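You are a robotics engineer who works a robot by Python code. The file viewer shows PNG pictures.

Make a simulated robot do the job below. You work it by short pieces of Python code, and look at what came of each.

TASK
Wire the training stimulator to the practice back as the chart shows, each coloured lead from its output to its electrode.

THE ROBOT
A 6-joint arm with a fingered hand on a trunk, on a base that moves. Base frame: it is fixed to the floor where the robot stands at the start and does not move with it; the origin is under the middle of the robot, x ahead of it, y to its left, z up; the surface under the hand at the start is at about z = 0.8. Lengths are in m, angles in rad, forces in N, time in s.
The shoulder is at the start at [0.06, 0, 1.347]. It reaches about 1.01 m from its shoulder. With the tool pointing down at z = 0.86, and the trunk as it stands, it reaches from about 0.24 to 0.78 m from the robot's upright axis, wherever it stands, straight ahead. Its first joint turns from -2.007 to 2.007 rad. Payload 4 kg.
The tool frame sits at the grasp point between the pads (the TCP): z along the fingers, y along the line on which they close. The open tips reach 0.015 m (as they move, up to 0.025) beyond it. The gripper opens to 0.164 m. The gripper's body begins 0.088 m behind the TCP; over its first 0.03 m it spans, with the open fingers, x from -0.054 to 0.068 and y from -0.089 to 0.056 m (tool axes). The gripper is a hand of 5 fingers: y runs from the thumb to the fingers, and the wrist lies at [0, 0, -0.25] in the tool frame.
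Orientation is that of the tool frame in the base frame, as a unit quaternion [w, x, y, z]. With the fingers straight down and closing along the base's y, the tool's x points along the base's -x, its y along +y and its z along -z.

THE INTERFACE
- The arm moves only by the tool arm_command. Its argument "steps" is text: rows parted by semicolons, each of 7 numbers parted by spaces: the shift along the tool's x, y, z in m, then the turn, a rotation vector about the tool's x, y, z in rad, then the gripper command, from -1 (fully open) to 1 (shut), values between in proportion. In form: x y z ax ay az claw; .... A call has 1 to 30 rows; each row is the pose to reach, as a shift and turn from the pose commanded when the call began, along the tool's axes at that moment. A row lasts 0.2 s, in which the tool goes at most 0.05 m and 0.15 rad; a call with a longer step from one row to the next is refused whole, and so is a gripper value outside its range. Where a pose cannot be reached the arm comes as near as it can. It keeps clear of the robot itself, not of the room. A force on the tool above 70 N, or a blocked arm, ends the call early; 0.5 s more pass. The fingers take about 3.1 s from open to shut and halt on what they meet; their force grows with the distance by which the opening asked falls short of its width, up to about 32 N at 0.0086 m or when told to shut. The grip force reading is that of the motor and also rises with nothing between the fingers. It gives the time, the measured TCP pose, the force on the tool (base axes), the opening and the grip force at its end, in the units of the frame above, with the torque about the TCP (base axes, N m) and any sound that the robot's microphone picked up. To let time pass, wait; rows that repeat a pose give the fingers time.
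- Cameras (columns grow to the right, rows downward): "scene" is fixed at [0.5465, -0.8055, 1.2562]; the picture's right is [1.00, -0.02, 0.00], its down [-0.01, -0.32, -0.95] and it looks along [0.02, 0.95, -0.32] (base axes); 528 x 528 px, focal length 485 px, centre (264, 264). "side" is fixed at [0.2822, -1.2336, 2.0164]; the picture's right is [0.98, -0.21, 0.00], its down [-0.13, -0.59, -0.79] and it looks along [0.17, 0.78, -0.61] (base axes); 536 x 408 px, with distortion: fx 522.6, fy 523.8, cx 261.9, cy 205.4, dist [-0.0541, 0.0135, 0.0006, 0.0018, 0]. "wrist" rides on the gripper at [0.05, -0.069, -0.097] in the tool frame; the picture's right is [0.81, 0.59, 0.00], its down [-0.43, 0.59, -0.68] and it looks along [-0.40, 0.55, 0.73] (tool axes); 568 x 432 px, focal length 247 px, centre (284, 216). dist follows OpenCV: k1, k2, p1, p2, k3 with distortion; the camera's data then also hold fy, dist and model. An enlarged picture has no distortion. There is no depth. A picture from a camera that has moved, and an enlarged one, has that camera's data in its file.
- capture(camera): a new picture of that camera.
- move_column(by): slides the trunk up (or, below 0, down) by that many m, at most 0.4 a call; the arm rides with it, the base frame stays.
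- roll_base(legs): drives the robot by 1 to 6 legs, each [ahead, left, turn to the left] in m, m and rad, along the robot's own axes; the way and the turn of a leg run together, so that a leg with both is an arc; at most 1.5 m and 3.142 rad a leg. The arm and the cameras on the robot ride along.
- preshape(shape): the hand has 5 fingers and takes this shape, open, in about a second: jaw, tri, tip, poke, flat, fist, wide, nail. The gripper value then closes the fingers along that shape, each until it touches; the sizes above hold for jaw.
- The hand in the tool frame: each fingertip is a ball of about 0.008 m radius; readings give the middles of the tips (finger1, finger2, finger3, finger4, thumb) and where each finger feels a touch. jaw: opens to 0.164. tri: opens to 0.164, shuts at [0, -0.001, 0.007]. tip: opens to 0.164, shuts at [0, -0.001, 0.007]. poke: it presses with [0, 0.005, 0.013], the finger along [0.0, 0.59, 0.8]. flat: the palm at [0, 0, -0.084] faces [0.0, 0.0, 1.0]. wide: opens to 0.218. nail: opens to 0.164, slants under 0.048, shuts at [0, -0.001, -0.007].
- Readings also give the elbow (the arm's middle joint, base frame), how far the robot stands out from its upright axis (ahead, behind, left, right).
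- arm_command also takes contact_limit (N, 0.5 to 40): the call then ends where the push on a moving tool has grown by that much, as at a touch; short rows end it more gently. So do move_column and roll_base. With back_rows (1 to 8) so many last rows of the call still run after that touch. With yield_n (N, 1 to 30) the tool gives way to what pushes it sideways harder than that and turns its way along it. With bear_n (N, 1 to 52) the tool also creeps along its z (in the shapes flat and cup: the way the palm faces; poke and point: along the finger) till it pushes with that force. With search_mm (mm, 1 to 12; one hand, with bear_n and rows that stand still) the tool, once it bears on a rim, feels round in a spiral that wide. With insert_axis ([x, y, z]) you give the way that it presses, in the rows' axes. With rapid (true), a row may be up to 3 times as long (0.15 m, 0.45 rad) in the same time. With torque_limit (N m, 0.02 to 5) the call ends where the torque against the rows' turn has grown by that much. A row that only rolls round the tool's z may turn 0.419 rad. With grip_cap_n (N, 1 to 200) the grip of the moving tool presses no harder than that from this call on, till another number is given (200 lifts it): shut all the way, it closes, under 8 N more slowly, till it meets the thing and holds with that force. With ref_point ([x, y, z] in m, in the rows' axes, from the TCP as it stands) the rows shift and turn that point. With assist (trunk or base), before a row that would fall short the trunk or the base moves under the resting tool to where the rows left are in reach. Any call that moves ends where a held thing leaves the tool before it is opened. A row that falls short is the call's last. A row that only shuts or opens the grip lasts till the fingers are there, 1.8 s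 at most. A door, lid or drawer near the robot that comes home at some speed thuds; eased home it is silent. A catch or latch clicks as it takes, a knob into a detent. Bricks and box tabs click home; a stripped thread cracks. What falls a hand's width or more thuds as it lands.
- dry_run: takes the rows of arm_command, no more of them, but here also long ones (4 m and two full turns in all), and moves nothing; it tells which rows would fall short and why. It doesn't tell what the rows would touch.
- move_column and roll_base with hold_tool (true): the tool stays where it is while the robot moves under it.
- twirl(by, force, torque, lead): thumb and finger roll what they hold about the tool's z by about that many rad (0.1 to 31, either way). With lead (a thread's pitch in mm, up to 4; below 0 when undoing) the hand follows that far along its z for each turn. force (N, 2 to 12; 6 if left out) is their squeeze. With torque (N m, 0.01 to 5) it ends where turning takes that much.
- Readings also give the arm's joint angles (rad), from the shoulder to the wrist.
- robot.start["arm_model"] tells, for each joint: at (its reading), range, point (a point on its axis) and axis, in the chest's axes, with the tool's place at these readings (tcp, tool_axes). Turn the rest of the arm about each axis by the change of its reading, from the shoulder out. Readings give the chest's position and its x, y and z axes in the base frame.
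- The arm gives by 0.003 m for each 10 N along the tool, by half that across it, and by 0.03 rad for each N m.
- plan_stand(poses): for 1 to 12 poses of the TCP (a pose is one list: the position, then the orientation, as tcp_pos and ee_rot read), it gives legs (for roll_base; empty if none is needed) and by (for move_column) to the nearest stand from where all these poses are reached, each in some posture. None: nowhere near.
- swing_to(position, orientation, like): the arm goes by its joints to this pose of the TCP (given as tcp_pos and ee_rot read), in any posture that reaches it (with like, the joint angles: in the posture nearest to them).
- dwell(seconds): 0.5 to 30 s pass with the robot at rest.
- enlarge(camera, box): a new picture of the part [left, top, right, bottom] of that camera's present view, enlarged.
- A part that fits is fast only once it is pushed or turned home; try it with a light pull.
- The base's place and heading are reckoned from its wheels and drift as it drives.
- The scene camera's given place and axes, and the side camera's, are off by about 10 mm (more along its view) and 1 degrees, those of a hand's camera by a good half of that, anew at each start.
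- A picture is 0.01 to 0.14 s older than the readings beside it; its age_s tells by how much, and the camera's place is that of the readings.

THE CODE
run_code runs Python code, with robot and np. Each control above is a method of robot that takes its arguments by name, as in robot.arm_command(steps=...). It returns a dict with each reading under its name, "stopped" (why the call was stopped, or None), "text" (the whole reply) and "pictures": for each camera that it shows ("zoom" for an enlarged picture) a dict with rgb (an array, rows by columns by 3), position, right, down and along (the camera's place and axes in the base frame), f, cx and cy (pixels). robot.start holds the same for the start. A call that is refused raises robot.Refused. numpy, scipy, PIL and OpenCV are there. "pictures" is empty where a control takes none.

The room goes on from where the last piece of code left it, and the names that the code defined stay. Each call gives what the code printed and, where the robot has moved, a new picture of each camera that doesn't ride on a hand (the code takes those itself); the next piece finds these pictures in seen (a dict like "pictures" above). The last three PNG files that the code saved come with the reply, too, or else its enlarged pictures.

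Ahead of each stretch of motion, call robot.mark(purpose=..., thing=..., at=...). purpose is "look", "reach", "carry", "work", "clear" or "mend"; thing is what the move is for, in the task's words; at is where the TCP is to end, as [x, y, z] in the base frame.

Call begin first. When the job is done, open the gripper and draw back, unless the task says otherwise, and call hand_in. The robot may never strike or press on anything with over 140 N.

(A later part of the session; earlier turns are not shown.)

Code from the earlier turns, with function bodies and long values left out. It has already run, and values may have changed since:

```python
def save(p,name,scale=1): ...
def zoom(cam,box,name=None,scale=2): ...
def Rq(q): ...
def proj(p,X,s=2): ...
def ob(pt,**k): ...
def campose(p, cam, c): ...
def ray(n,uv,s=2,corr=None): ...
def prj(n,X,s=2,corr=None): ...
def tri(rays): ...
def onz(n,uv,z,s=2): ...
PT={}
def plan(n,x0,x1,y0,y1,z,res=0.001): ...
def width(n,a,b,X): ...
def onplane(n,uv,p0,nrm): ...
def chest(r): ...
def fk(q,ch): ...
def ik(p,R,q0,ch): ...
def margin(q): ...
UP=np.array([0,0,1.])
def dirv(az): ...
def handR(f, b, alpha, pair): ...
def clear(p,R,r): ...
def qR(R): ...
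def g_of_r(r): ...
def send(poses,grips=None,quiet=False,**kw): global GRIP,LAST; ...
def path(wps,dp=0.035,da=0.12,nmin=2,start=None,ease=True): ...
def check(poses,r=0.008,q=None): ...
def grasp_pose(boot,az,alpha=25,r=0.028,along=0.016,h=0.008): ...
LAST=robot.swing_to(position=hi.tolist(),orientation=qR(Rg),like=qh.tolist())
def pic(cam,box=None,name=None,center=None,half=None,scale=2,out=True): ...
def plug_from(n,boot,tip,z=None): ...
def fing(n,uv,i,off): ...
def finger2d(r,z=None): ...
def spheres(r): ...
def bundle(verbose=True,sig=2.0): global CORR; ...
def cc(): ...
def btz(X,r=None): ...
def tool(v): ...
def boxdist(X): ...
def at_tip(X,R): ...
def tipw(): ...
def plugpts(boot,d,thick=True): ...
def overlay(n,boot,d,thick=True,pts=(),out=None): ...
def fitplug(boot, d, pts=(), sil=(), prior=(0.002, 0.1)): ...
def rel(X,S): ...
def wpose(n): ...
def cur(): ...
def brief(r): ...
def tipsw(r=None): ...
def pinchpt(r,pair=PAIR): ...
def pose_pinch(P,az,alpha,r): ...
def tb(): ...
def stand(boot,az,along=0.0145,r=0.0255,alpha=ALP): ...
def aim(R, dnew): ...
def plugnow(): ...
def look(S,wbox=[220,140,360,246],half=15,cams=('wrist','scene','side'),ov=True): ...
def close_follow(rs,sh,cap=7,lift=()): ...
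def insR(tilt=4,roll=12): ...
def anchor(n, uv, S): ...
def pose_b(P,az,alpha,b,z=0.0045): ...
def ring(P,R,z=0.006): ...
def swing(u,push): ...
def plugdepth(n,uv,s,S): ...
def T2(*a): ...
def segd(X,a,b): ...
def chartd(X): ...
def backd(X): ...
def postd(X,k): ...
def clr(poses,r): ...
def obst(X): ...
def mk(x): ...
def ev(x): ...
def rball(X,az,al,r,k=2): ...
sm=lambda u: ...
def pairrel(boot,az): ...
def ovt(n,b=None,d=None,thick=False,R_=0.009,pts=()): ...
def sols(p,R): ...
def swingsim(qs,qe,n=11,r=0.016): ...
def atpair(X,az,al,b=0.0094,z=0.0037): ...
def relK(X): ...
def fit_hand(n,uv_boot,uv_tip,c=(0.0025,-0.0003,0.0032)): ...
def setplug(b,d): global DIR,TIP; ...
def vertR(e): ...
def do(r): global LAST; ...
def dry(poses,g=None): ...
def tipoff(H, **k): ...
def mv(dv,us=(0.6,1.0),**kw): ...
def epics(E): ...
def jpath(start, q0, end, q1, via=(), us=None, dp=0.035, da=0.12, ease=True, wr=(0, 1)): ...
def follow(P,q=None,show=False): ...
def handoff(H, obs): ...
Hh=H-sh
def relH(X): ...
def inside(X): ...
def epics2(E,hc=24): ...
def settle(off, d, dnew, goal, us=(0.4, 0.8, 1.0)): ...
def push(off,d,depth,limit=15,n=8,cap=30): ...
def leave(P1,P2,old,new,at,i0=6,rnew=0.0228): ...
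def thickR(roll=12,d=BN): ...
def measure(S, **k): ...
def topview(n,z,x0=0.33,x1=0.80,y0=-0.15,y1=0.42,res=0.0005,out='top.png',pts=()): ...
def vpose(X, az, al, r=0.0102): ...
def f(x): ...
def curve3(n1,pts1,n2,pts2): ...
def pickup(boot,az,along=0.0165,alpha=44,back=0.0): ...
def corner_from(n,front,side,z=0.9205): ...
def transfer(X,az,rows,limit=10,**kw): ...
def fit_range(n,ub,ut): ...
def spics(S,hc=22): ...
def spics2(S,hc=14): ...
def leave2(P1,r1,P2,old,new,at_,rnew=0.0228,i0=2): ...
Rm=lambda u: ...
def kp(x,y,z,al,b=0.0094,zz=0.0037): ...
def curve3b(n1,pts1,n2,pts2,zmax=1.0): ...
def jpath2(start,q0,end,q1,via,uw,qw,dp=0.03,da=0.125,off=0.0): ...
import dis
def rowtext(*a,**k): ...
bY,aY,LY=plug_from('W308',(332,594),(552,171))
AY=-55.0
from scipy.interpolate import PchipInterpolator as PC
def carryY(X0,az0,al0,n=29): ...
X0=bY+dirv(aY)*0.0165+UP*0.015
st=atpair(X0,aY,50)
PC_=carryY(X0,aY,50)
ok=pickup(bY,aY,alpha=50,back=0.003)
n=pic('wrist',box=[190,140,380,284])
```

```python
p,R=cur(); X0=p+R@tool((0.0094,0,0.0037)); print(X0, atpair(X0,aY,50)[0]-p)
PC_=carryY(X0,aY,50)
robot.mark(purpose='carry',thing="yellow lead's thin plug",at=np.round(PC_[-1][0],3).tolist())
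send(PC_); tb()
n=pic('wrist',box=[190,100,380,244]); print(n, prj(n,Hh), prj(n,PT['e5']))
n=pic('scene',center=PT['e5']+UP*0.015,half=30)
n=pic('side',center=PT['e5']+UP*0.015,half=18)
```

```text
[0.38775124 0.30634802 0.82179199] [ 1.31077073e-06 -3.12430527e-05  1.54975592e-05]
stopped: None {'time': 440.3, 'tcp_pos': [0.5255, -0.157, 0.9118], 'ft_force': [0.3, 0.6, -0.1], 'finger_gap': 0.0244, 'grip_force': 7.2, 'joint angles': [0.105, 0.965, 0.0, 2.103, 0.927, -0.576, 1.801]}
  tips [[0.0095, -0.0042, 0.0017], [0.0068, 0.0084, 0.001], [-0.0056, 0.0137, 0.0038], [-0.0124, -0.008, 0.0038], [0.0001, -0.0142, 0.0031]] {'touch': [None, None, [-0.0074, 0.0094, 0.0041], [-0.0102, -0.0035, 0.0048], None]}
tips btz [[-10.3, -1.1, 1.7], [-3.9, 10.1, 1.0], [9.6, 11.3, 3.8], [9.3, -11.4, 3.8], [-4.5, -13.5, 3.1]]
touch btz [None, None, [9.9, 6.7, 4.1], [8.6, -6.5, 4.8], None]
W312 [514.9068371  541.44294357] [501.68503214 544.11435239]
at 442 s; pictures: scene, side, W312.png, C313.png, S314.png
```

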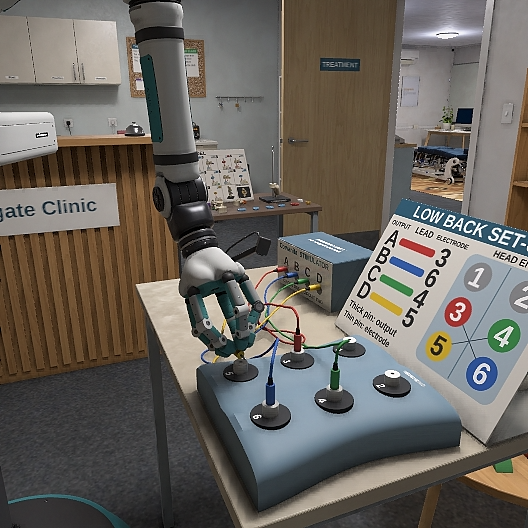

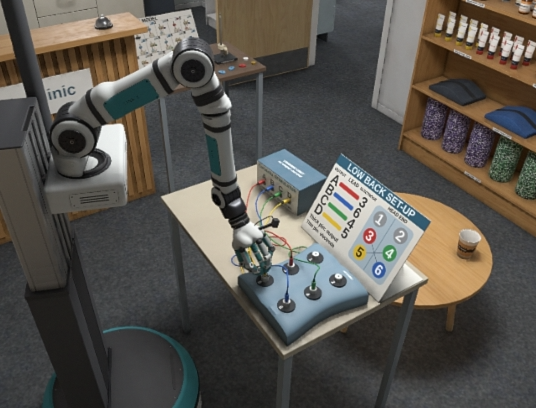

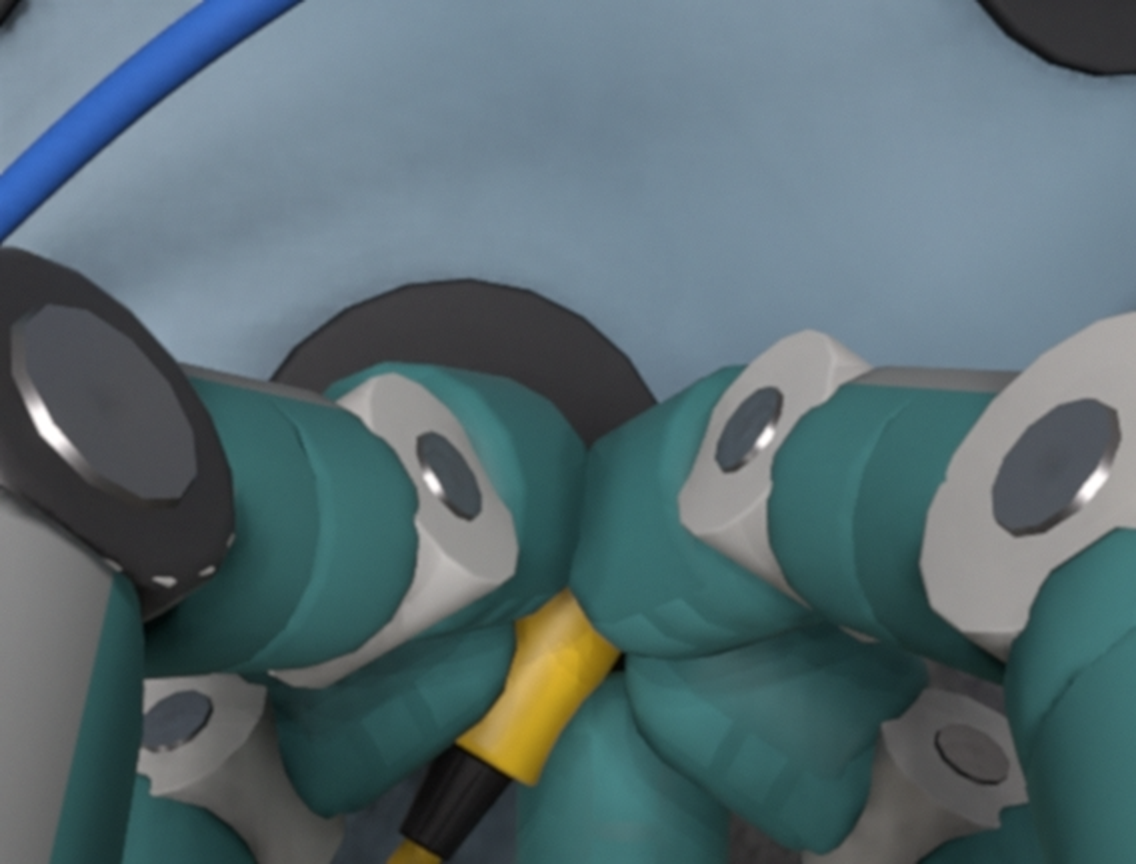

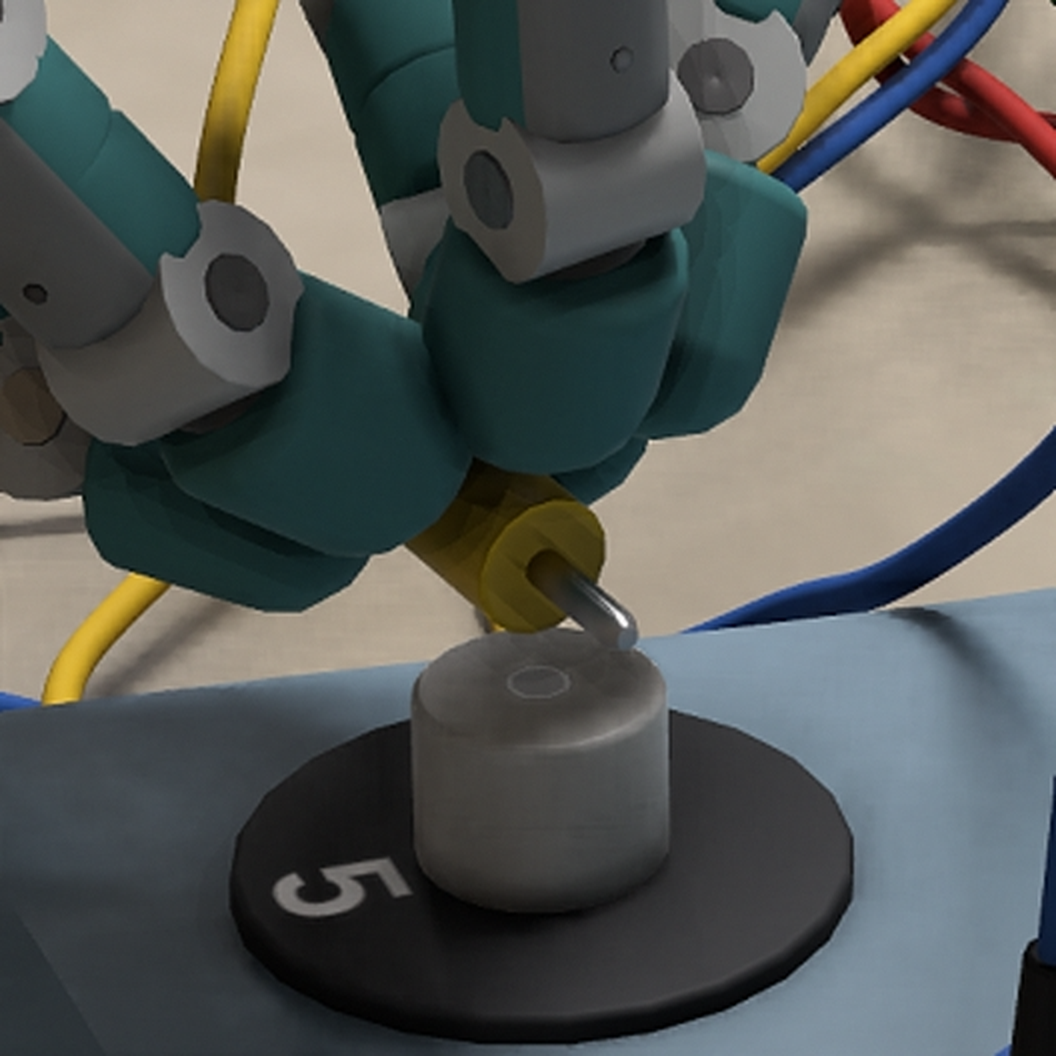

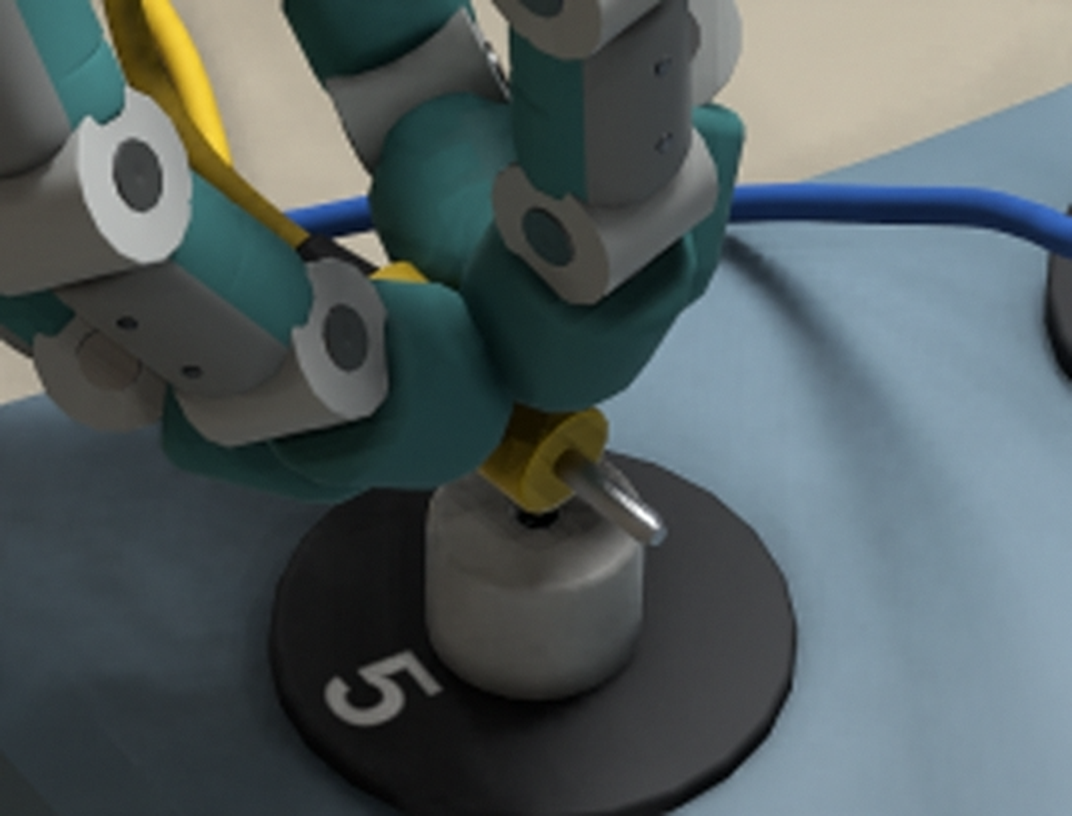

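```python
E5=PT['e5'].copy()
ot=tipoff(E5,C313=((539,682),(627,637)),S314=((537,516),(657,536)))
ob=tipoff(E5,C313=((539,682),(543,567)),S314=((537,516),(565,460)))
F=np.array([dirv(AY),dirv(AY+90),UP])
print('tip',np.round(F@ot*1e3,1),'body front',np.round(F@ob*1e3,1), np.linalg.norm(ot-ob))
tw=tipsw(); print('balls rel Hh',np.round((tw-Hh)@F.T*1e3,1))
p,R=cur(); print('cmd-meas',(p-np.array(LAST['tcp_pos']))*1e3)
# hand-frame place of the electrode disc from its rim in the wrist picture
rim=[(272,378),(305,337),(352,303),(405,284),(468,279),(528,290),(580,316),(626,355),(655,400)]
for z in (0.8675,0.869,0.8705):
    Q=np.array([onz('W312',uv,z) for uv in rim])[:,:2]
    A_=np.c_[2*Q,np.ones(len(Q))]; s=np.linalg.lstsq(A_,(Q**2).sum(1),rcond=None)[0]
    print(z,s[:2],np.sqrt(s[2]+s[0]**2+s[1]**2))
```

```text
anchor [-0.1 -0.  -0.1]
anchor [-0.2  0.4  0.3]
tip-hole [  7.78 -19.2   14.79] [('C313', [0.0, -0.0]), ('S314', [-0.0, 0.0])]
anchor [-0. -0.  0.]
anchor [ 0.  0. -0.]
tip-hole [ 0.83 -7.56 15.17] [('C313', [2.0, -1.0]), ('S314', [-1.0, 1.0])]
tip [20.2 -4.6 14.8] body front [ 6.7 -3.7 15.2] 0.013556106659710932
balls rel Hh [[  1.   -1.1  31.5]
 [ -4.6 -12.2  28.2]
 [-13.9 -13.4  18.1]
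 [-13.7   9.4  18.4]
 [ -2.9  11.4  27.1]]
cmd-meas [ 0.83650969 -1.18691442 -0.99183814]
0.8675 [ 0.53382182 -0.16362978] 0.026552572953031237
0.869 [ 0.53411076 -0.16330026] 0.026306611895117408
0.8705 [ 0.5343997  -0.16297075] 0.026060650837222872
at 444 s; pictures: none, as the robot has not moved
```

```python
XT=Hh+dirv(AY+90)*0.0007
rowsT=[(-15,12,54),(-15,8,50),(-15,4.5,45),(-15.3,2,40),(-15.6,0.2,35),(-16,-1,31)]
robot.mark(purpose='work',thing="yellow lead's thin plug",at=np.round(atpair(XT+dirv(AY)*-0.016-UP*0.001,AY,31)[0],3).tolist())
transfer(XT,AY,rowsT,limit=10)
n=pic('wrist',box=[190,130,380,274])
n=pic('scene',center=PT['e5']+UP*0.010,half=30)
n=pic('side',center=PT['e5']+UP*0.010,half=18)
```

```text
rows 6 margin 0.33 step 0.11 [-0.08  1.23  0.    2.01  0.99 -1.09  1.98]
stopped: None {'time': 446.4, 'tcp_pos': [0.5251, -0.1501, 0.8977], 'ft_force': [-0.2, 0.8, 5.8], 'finger_gap': 0.0237, 'grip_force': 6.9, 'joint angles': [-0.075, 1.218, 0.0, 2.021, 0.995, -1.082, 1.979]}
  tips [[0.0116, -0.0057, 0.0029], [0.0078, 0.0086, 0.0036], [-0.004, 0.0137, 0.0033], [-0.0124, -0.008, 0.0038], [-0.0001, -0.0148, 0.0038]] {'touch': [[0.0091, -0.0012, 0.0087], None, [-0.0045, 0.0102, 0.0057], [-0.009, -0.0054, 0.0046], None]}
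tips btz [[-12.8, -1.8, 2.9], [-4.8, 10.6, 3.6], [8.0, 11.8, 3.3], [9.3, -11.4, 3.8], [-4.5, -14.1, 3.8]]
touch btz [[-9.0, 1.7, 8.7], None, [7.4, 8.3, 5.7], [6.9, -7.9, 4.6], None]
pair [-16.   -2.9   2.1]
at 449 s; pictures: scene, side, W315.png, C316.png, S317.png
```

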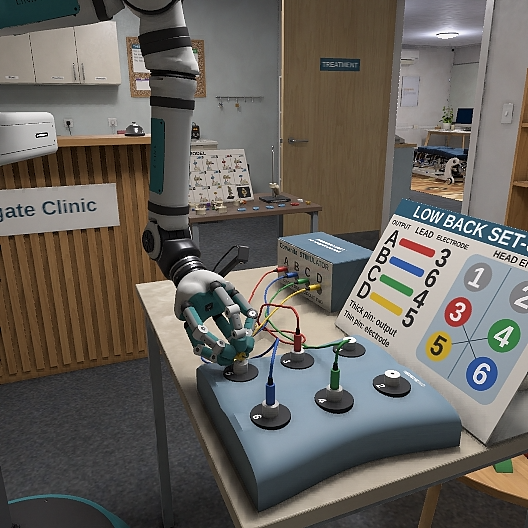

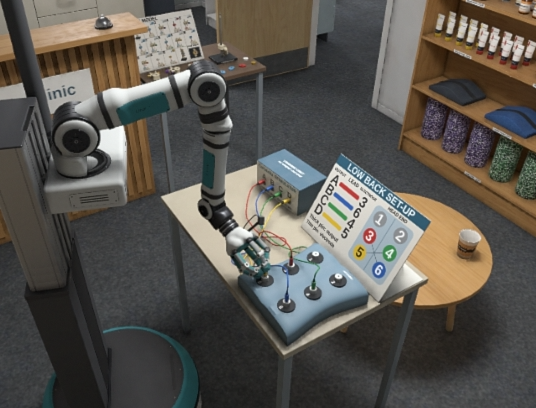

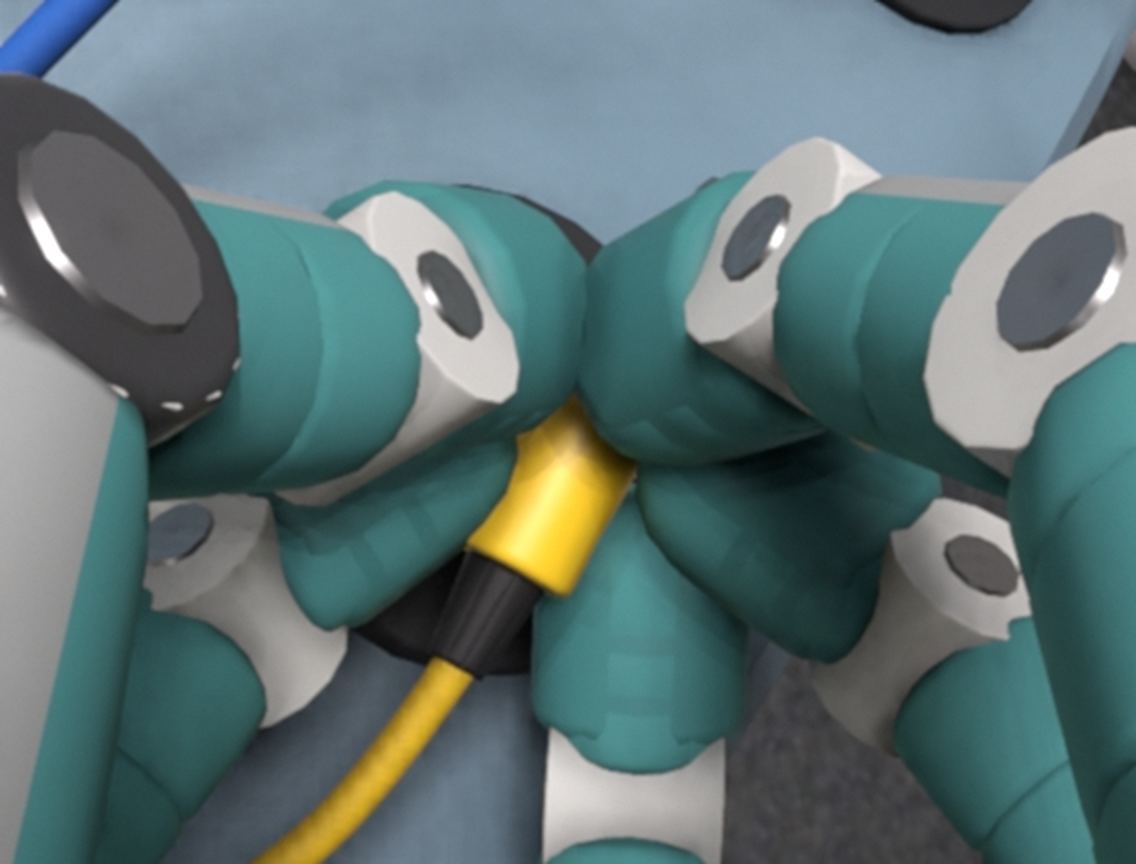

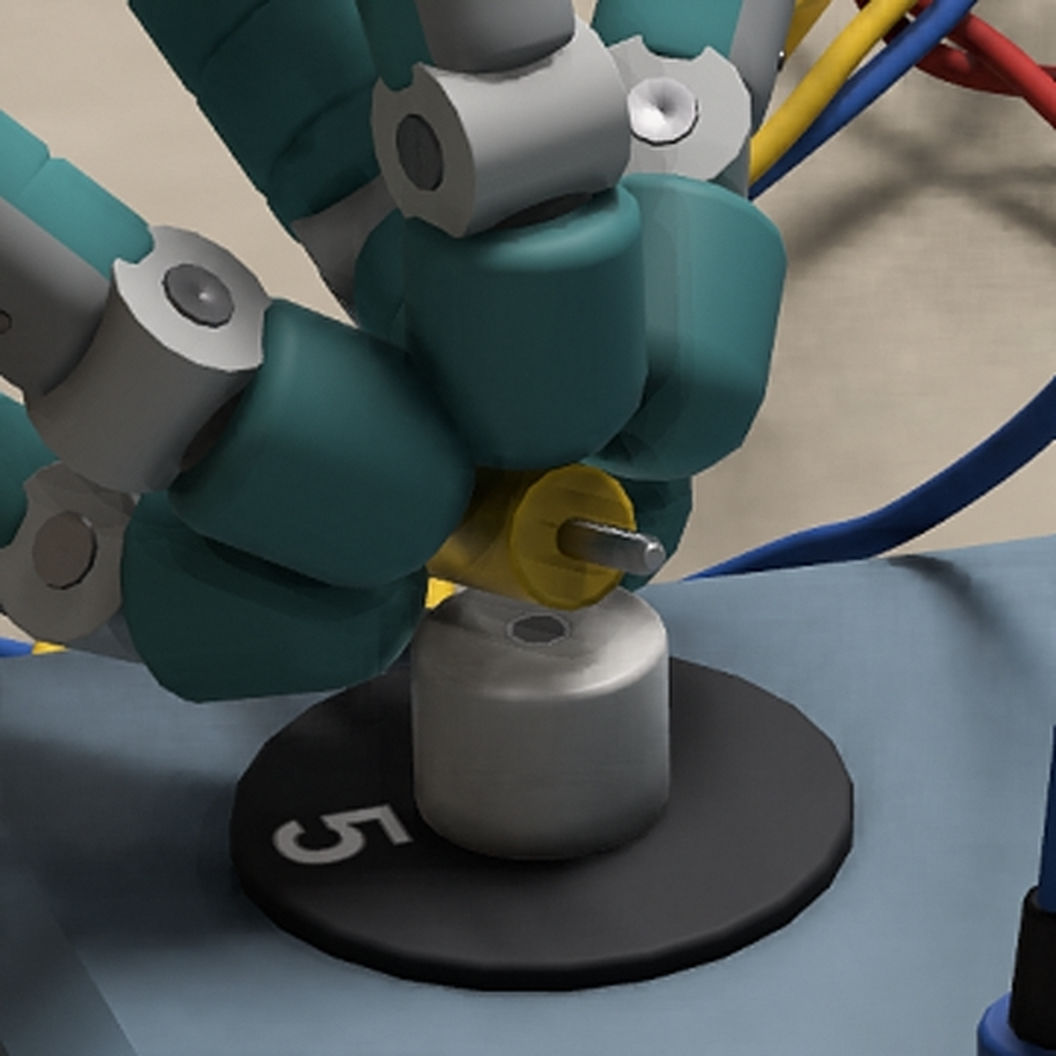

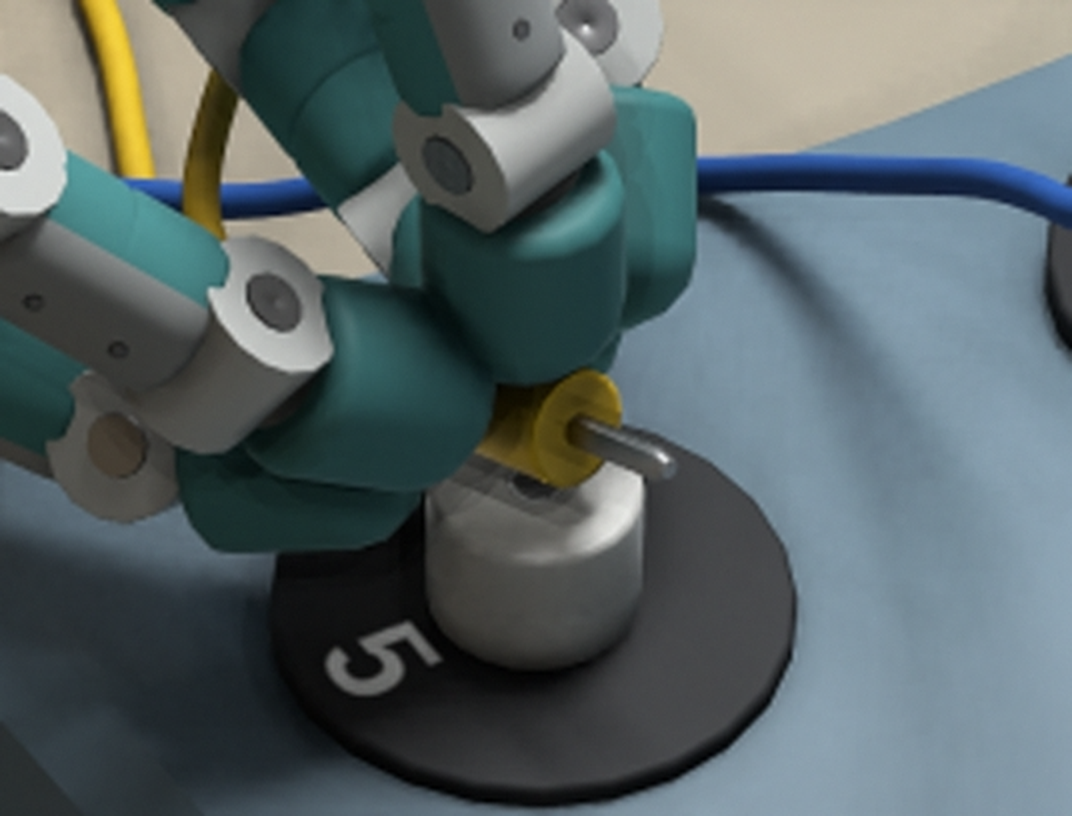

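```python
ot=tipoff(E5,C316=((538,629),(657,554)),S317=((533,484),(672,466)))
ob=tipoff(E5,C316=((538,629),(573,537)),S317=((533,484),(577,427)))
print('tip',np.round(F@ot*1e3,1),'body front',np.round(F@ob*1e3,1), np.linalg.norm(ot-ob))
tw=tipsw(); print('balls rel Hh',np.round((tw-Hh)@F.T*1e3,1))
p,R=cur()
dd=(ot-ob)/np.linalg.norm(ot-ob)
print('dir btz',btz(R.T@dd),'front btz',btz(R.T@(Hh+ob-p)))
# boot end from wrist ray: nearest point to the plug axis
o,v=ray('W315',(453,664))[:2]
for L in np.arange(0.085,0.125,0.004):
    X=o+v/np.linalg.norm(v)*L
    print(round(L,3),np.round(F@(X-Hh)*1e3,1),np.round(np.linalg.norm(X-Hh-ot)*1e3,1),np.round(btz(R.T@(X-p)),4))
```

```text
anchor [ 0.  -0.  -0.1]
anchor [0.1 0.2 0.2]
tip-hole [ 10.5  -15.04  15.32] [('C316', [2.0, -1.0]), ('S317', [-2.0, 1.0])]
anchor [-0.  0.  0.]
anchor [-0.  0.  0.]
tip-hole [ 3.38 -3.56 10.79] [('C316', [2.0, -1.0]), ('S317', [-2.0, 1.0])]
tip [18.3 -0.  15.3] body front [ 4.9  0.7 10.8] 0.014247203617371564
balls rel Hh [[ -5.3   5.5  21.6]
 [ -8.9  -7.   14.3]
 [-15.7  -8.2   3.5]
 [-15.8  15.    2.1]
 [ -8.8  17.7  13.9]]
dir btz [ 0.13404694 -0.15144647  0.25374081] front btz [0.9702614  0.33733656 0.09156343]
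0.085 [-42.4  22.5  43.4] 70.6 [1.0114 0.3519 0.1348]
0.089 [-41.4  21.   39.8] 67.9 [1.0106 0.3523 0.1309]
0.093 [-40.4  19.5  36.3] 65.3 [1.0098 0.3526 0.127 ]
0.097 [-39.4  18.   32.7] 62.9 [1.009  0.353  0.1231]
0.101 [-38.4  16.5  29.1] 60.7 [1.0082 0.3534 0.1192]
0.105 [-37.4  15.   25.6] 58.6 [1.0073 0.3538 0.1153]
0.109 [-36.4  13.5  22. ] 56.8 [1.0065 0.3542 0.1114]
0.113 [-35.4  12.   18.4] 55.2 [1.0057 0.3545 0.1075]
0.117 [-34.4  10.5  14.8] 53.8 [1.0049 0.3549 0.1036]
0.121 [-33.4   9.   11.3] 52.7 [1.0041 0.3553 0.0997]
at 449 s; pictures: none, as the robot has not moved
```

```python
p,R=cur()
send([(p,R)],[1.0],grip_cap_n=16); tb()
n=pic('wrist',box=[190,130,380,274])
n=pic('scene',center=PT['e5']+UP*0.010,half=30)
n=pic('side',center=PT['e5']+UP*0.010,half=18)
```

```text
stopped: None {'time': 455.9, 'tcp_pos': [0.5253, -0.1503, 0.8973], 'ft_force': [-0.3, 1.0, 4.7], 'finger_gap': 0.0219, 'grip_force': 16.5, 'joint angles': [-0.075, 1.22, 0.0, 2.019, 0.993, -1.084, 1.979]}
  tips [[0.0077, -0.0046, 0.0009], [0.0073, 0.007, 0.0019], [-0.0035, 0.0136, 0.0029], [-0.0101, -0.0082, 0.003], [0.0006, -0.0124, 0.0028]] {'mean force': [-0.04, 0.57, 4.93], 'touch': [None, None, [-0.0015, 0.0092, 0.0029], [-0.0078, -0.006, 0.0035], None]}
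tips btz [[-8.7, -2.0, 0.9], [-4.8, 8.9, 1.9], [7.5, 11.9, 2.9], [7.1, -10.9, 3.0], [-4.4, -11.6, 2.8]]
touch btz [None, None, [4.3, 8.3, 2.9], [5.6, -8.1, 3.5], None]
at 458 s; pictures: scene, side, W318.png, C319.png, S320.png
```

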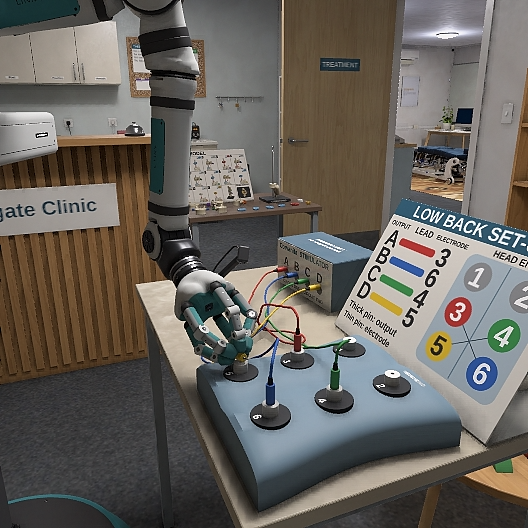

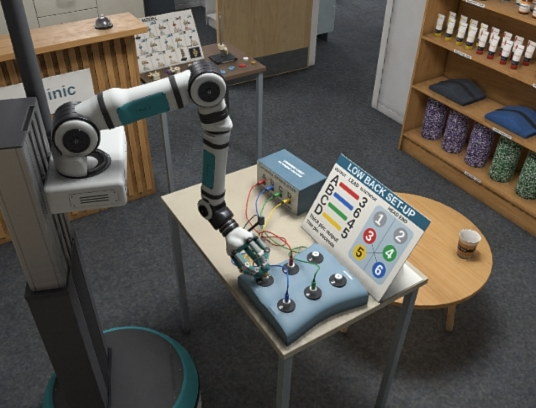

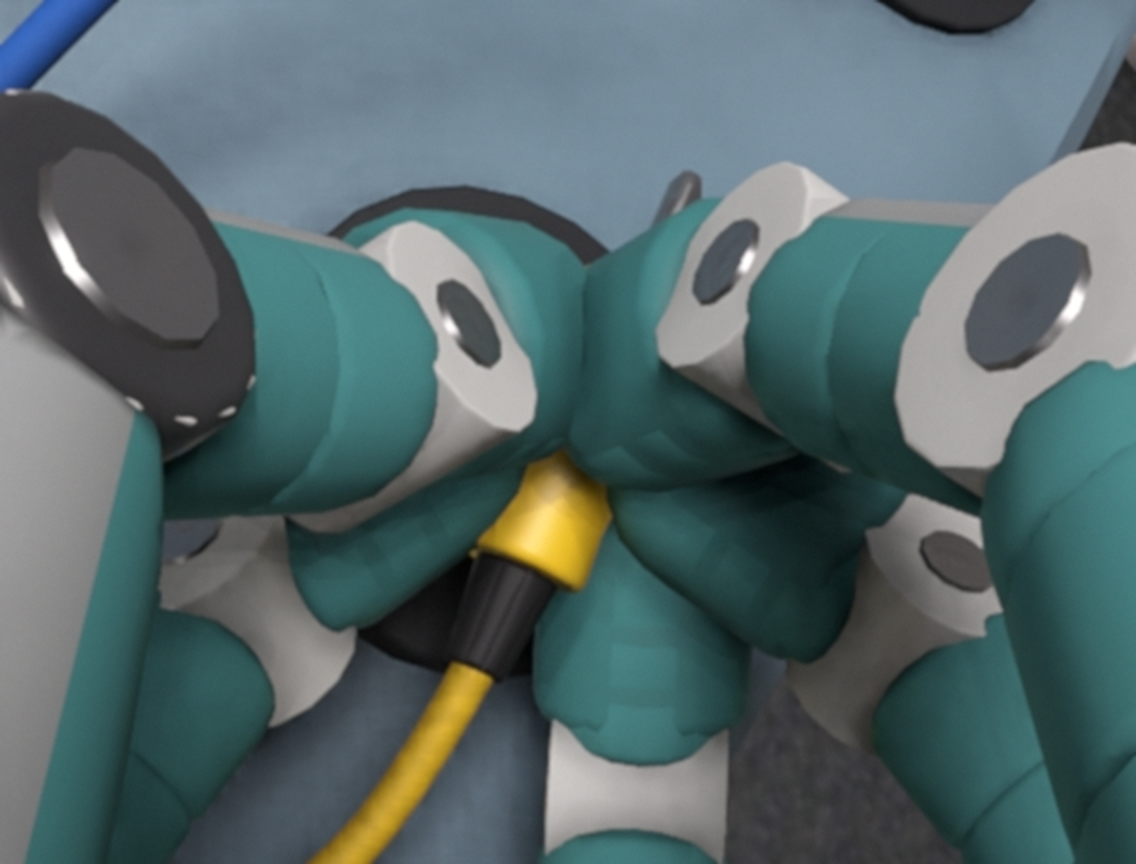

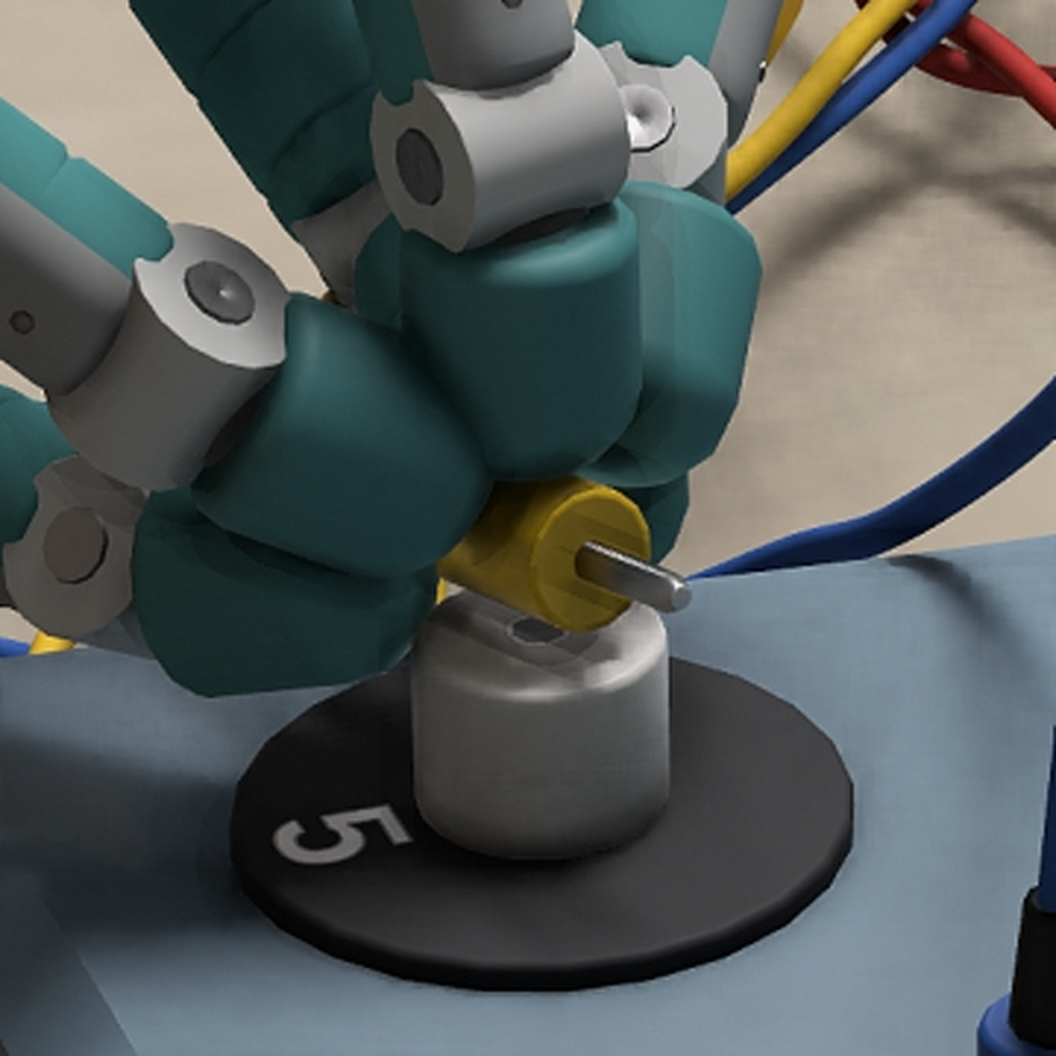

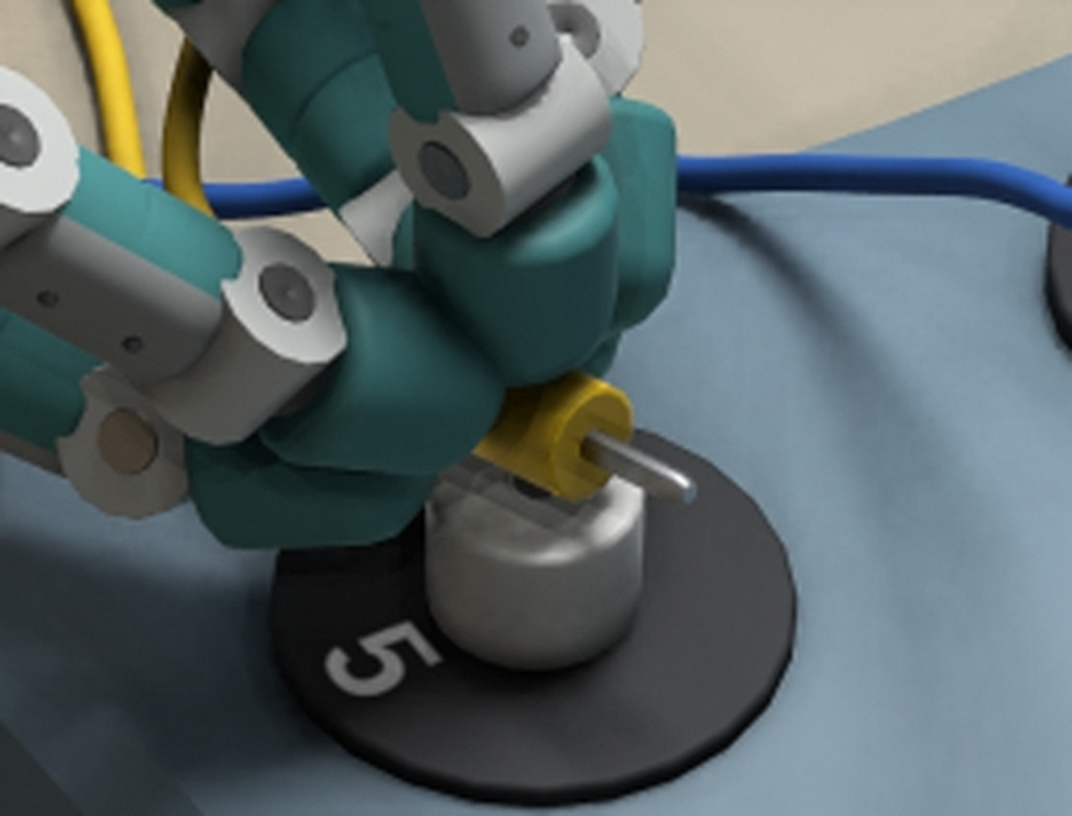

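```python
p,R=cur()
robot.mark(purpose='carry',thing="yellow lead's thin plug",at=np.round(p+UP*0.012,3).tolist())
send([(p+UP*z,R) for z in (0.002,0.005,0.010,0.014)],[1.0]*4,grip_cap_n=24); tb()
n=pic('wrist',box=[190,130,380,274])
n=pic('scene',center=PT['e5']+UP*0.015,half=30)
n=pic('side',center=PT['e5']+UP*0.015,half=18)
```

```text
stopped: None {'time': 461.4, 'tcp_pos': [0.5264, -0.1513, 0.9087], 'ft_force': [1.2, -0.3, 0.0], 'finger_gap': 0.0211, 'grip_force': 23.9, 'joint angles': [-0.07, 1.182, 0.0, 2.047, 0.995, -1.075, 1.969]}
  tips [[0.0065, -0.0032, 0.0013], [0.006, 0.006, 0.0008], [-0.0024, 0.0128, 0.0023], [-0.0101, -0.0082, 0.003], [0.0002, -0.0113, 0.0021]] {'touch': [None, None, [-0.0015, 0.0093, 0.0029], [-0.0074, -0.0045, 0.0026], None]}
tips btz [[-7.2, -1.0, 1.3], [-3.9, 7.6, 0.8], [6.2, 11.4, 2.3], [7.1, -10.9, 3.0], [-3.7, -10.7, 2.1]]
touch btz [None, None, [4.3, 8.4, 2.9], [5.6, -6.6, 2.6], None]
at 461 s; pictures: scene, side, W321.png, C322.png, S323.png
```

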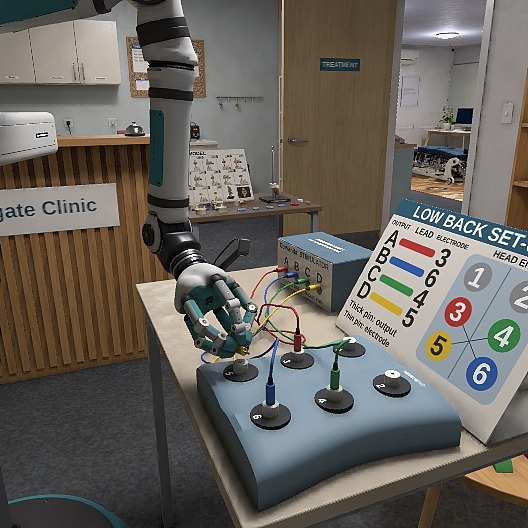

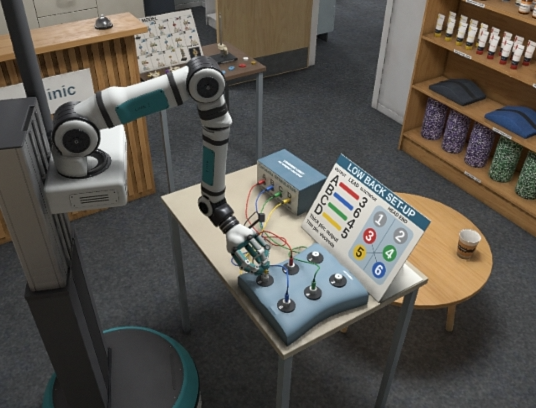

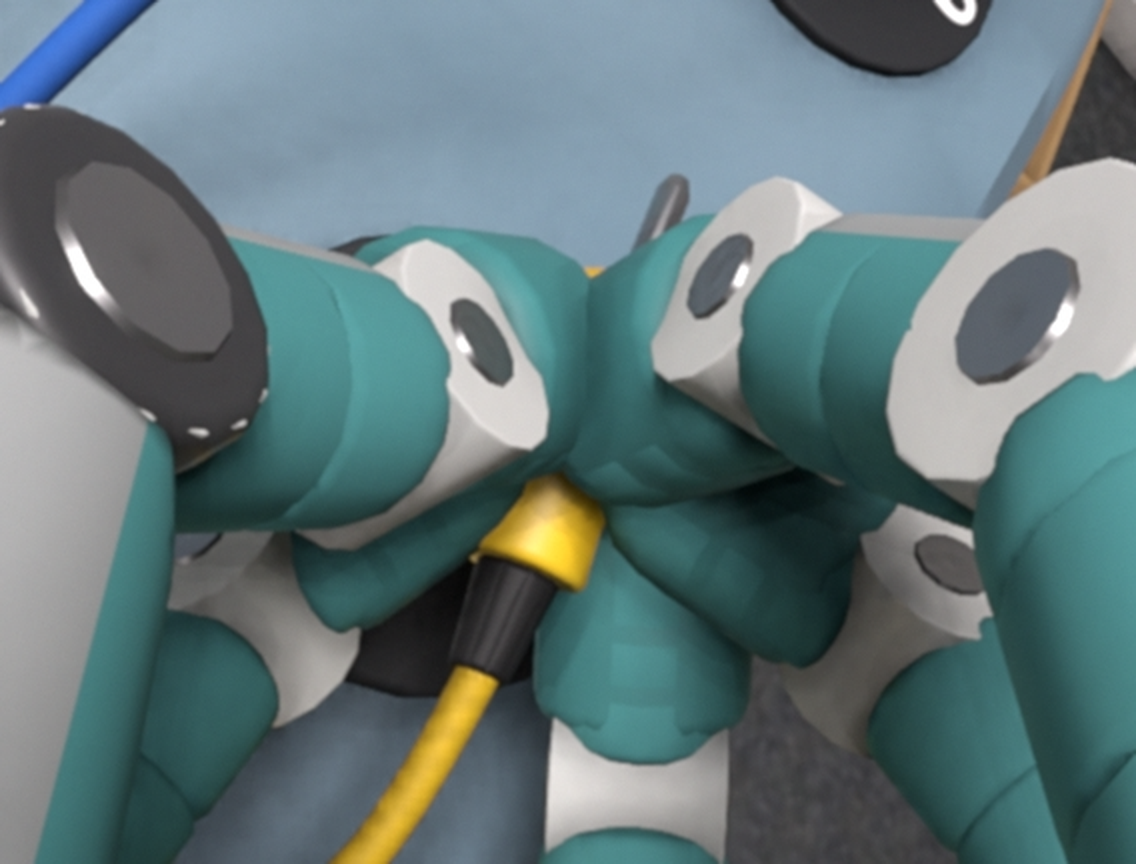

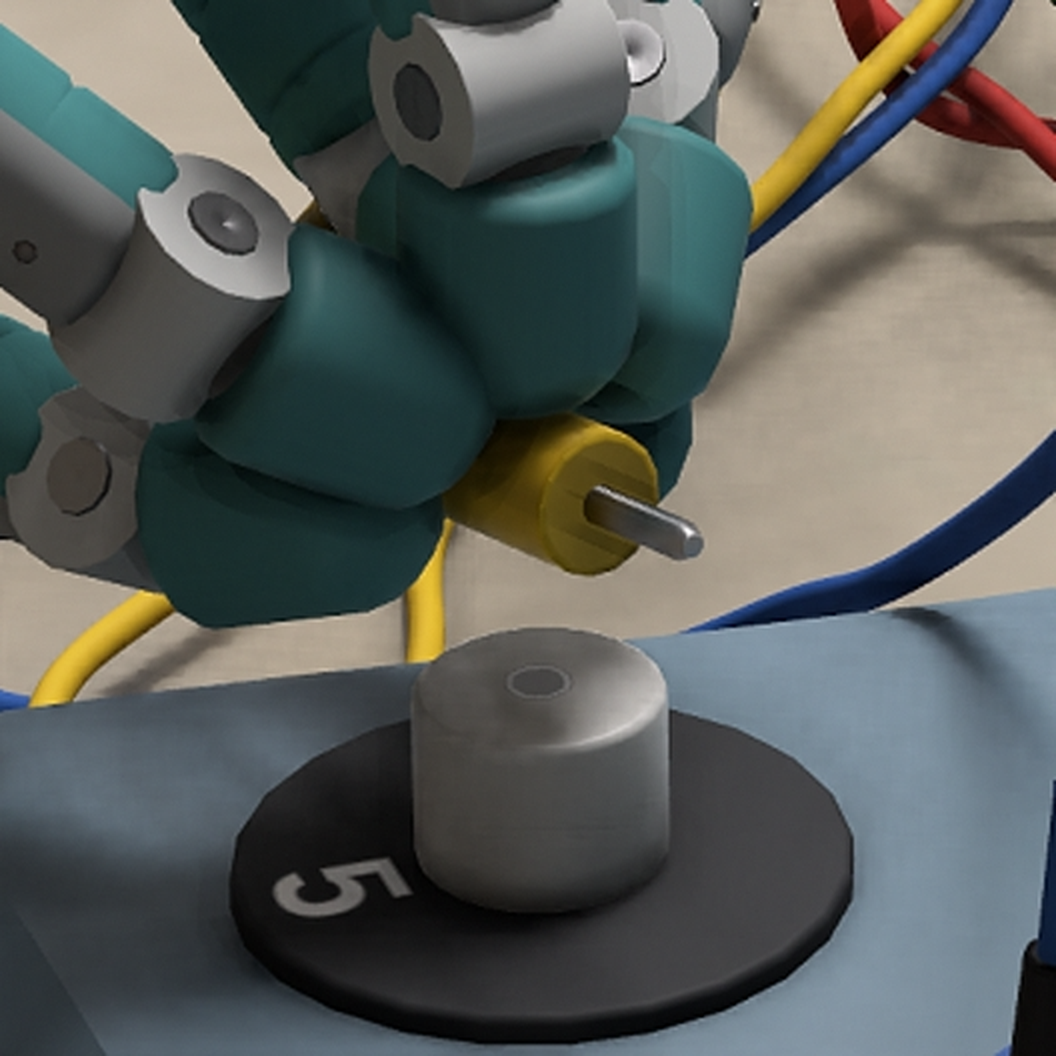

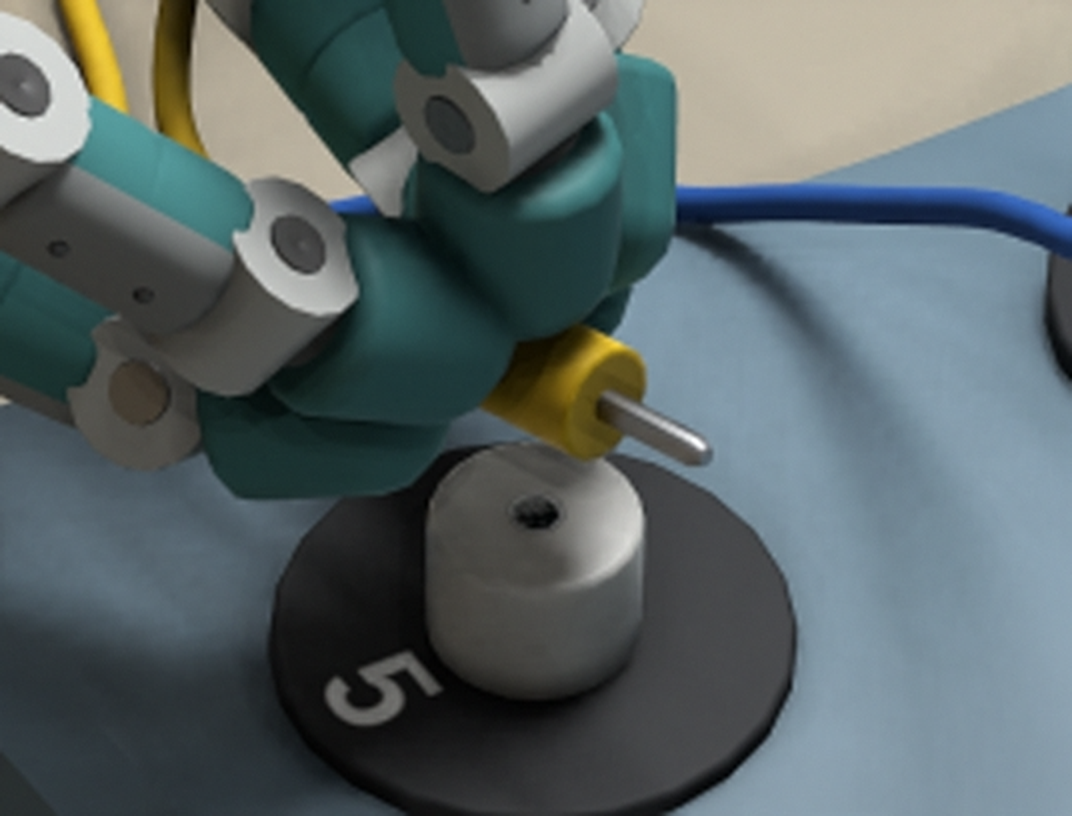

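```python
ot=tipoff(E5,C322=((539,682),(696,542)),S323=((536,513),(706,456)))
ob=tipoff(E5,C322=((539,682),(598,501)),S323=((536,513),(606,402)))
print('tip',np.round(F@ot*1e3,1),'body front',np.round(F@ob*1e3,1), np.linalg.norm(ot-ob))
p,R=cur(); dd=(ot-ob)/np.linalg.norm(ot-ob)
M=np.array([tool((1,0,0)),tool((0,1,0)),tool((0,0,1))])
print('dir btz',M@(R.T@dd),'tip btz',M@(R.T@(Hh+ot-p))*1e3,'front',M@(R.T@(Hh+ob-p))*1e3)
r=fit_hand('W321',(475,675),(681,174),c=(0.0015,-0.0005,0.003)); print(r)
r2_=fit_hand('W321',(475,675),(681,174),c=(0.003,-0.0005,0.003)); print(r2_)
tp_=tri([ray('W321',(681,174)),ray('C322',(696,542)),ray('S323',(706,456))]); print(tp_)
```

```text
anchor [-0.1 -0.  -0.1]
anchor [-0.2  0.1  0.1]
tip-hole [ 13.46 -16.4   21.84] [('C322', [-1.0, 1.0]), ('S323', [1.0, -1.0])]
anchor [-0. -0.  0.]
anchor [0. 0. 0.]
tip-hole [ 5.48 -5.71 20.22] [('C322', [1.0, -1.0]), ('S323', [-1.0, 1.0])]
tip [21.2  1.6 21.8] body front [ 7.8  1.2 20.2] 0.013439727697095711
dir btz [-0.61497953 -0.03438726  0.78779292] tip btz [-15.1187947    0.03270897  30.55453128] front [-6.85363722  0.49486444 19.96680891]
res [-0.  -0.6 -0.4  0.3] boot [ 0.0136 -0.0012 -0.0127] tip [-0.0172 -0.0011  0.0286] grip at 0.0198
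(array([ 0.51782035, -0.13688215,  0.90355146]), array([ 0.56480426, -0.81938374,  0.0980124 ]))
res [ 0.  -0.2 -0.1  0.1] boot [ 0.0145 -0.0006 -0.0117] tip [-0.017  -0.0009  0.029 ] grip at 0.0187
(array([ 0.5175455 , -0.13752817,  0.90219127]), array([ 0.57053551, -0.8127899 ,  0.11773619]))
[ 0.54671518 -0.18027288  0.90704689]
at 461 s; pictures: none, as the robot has not moved
```

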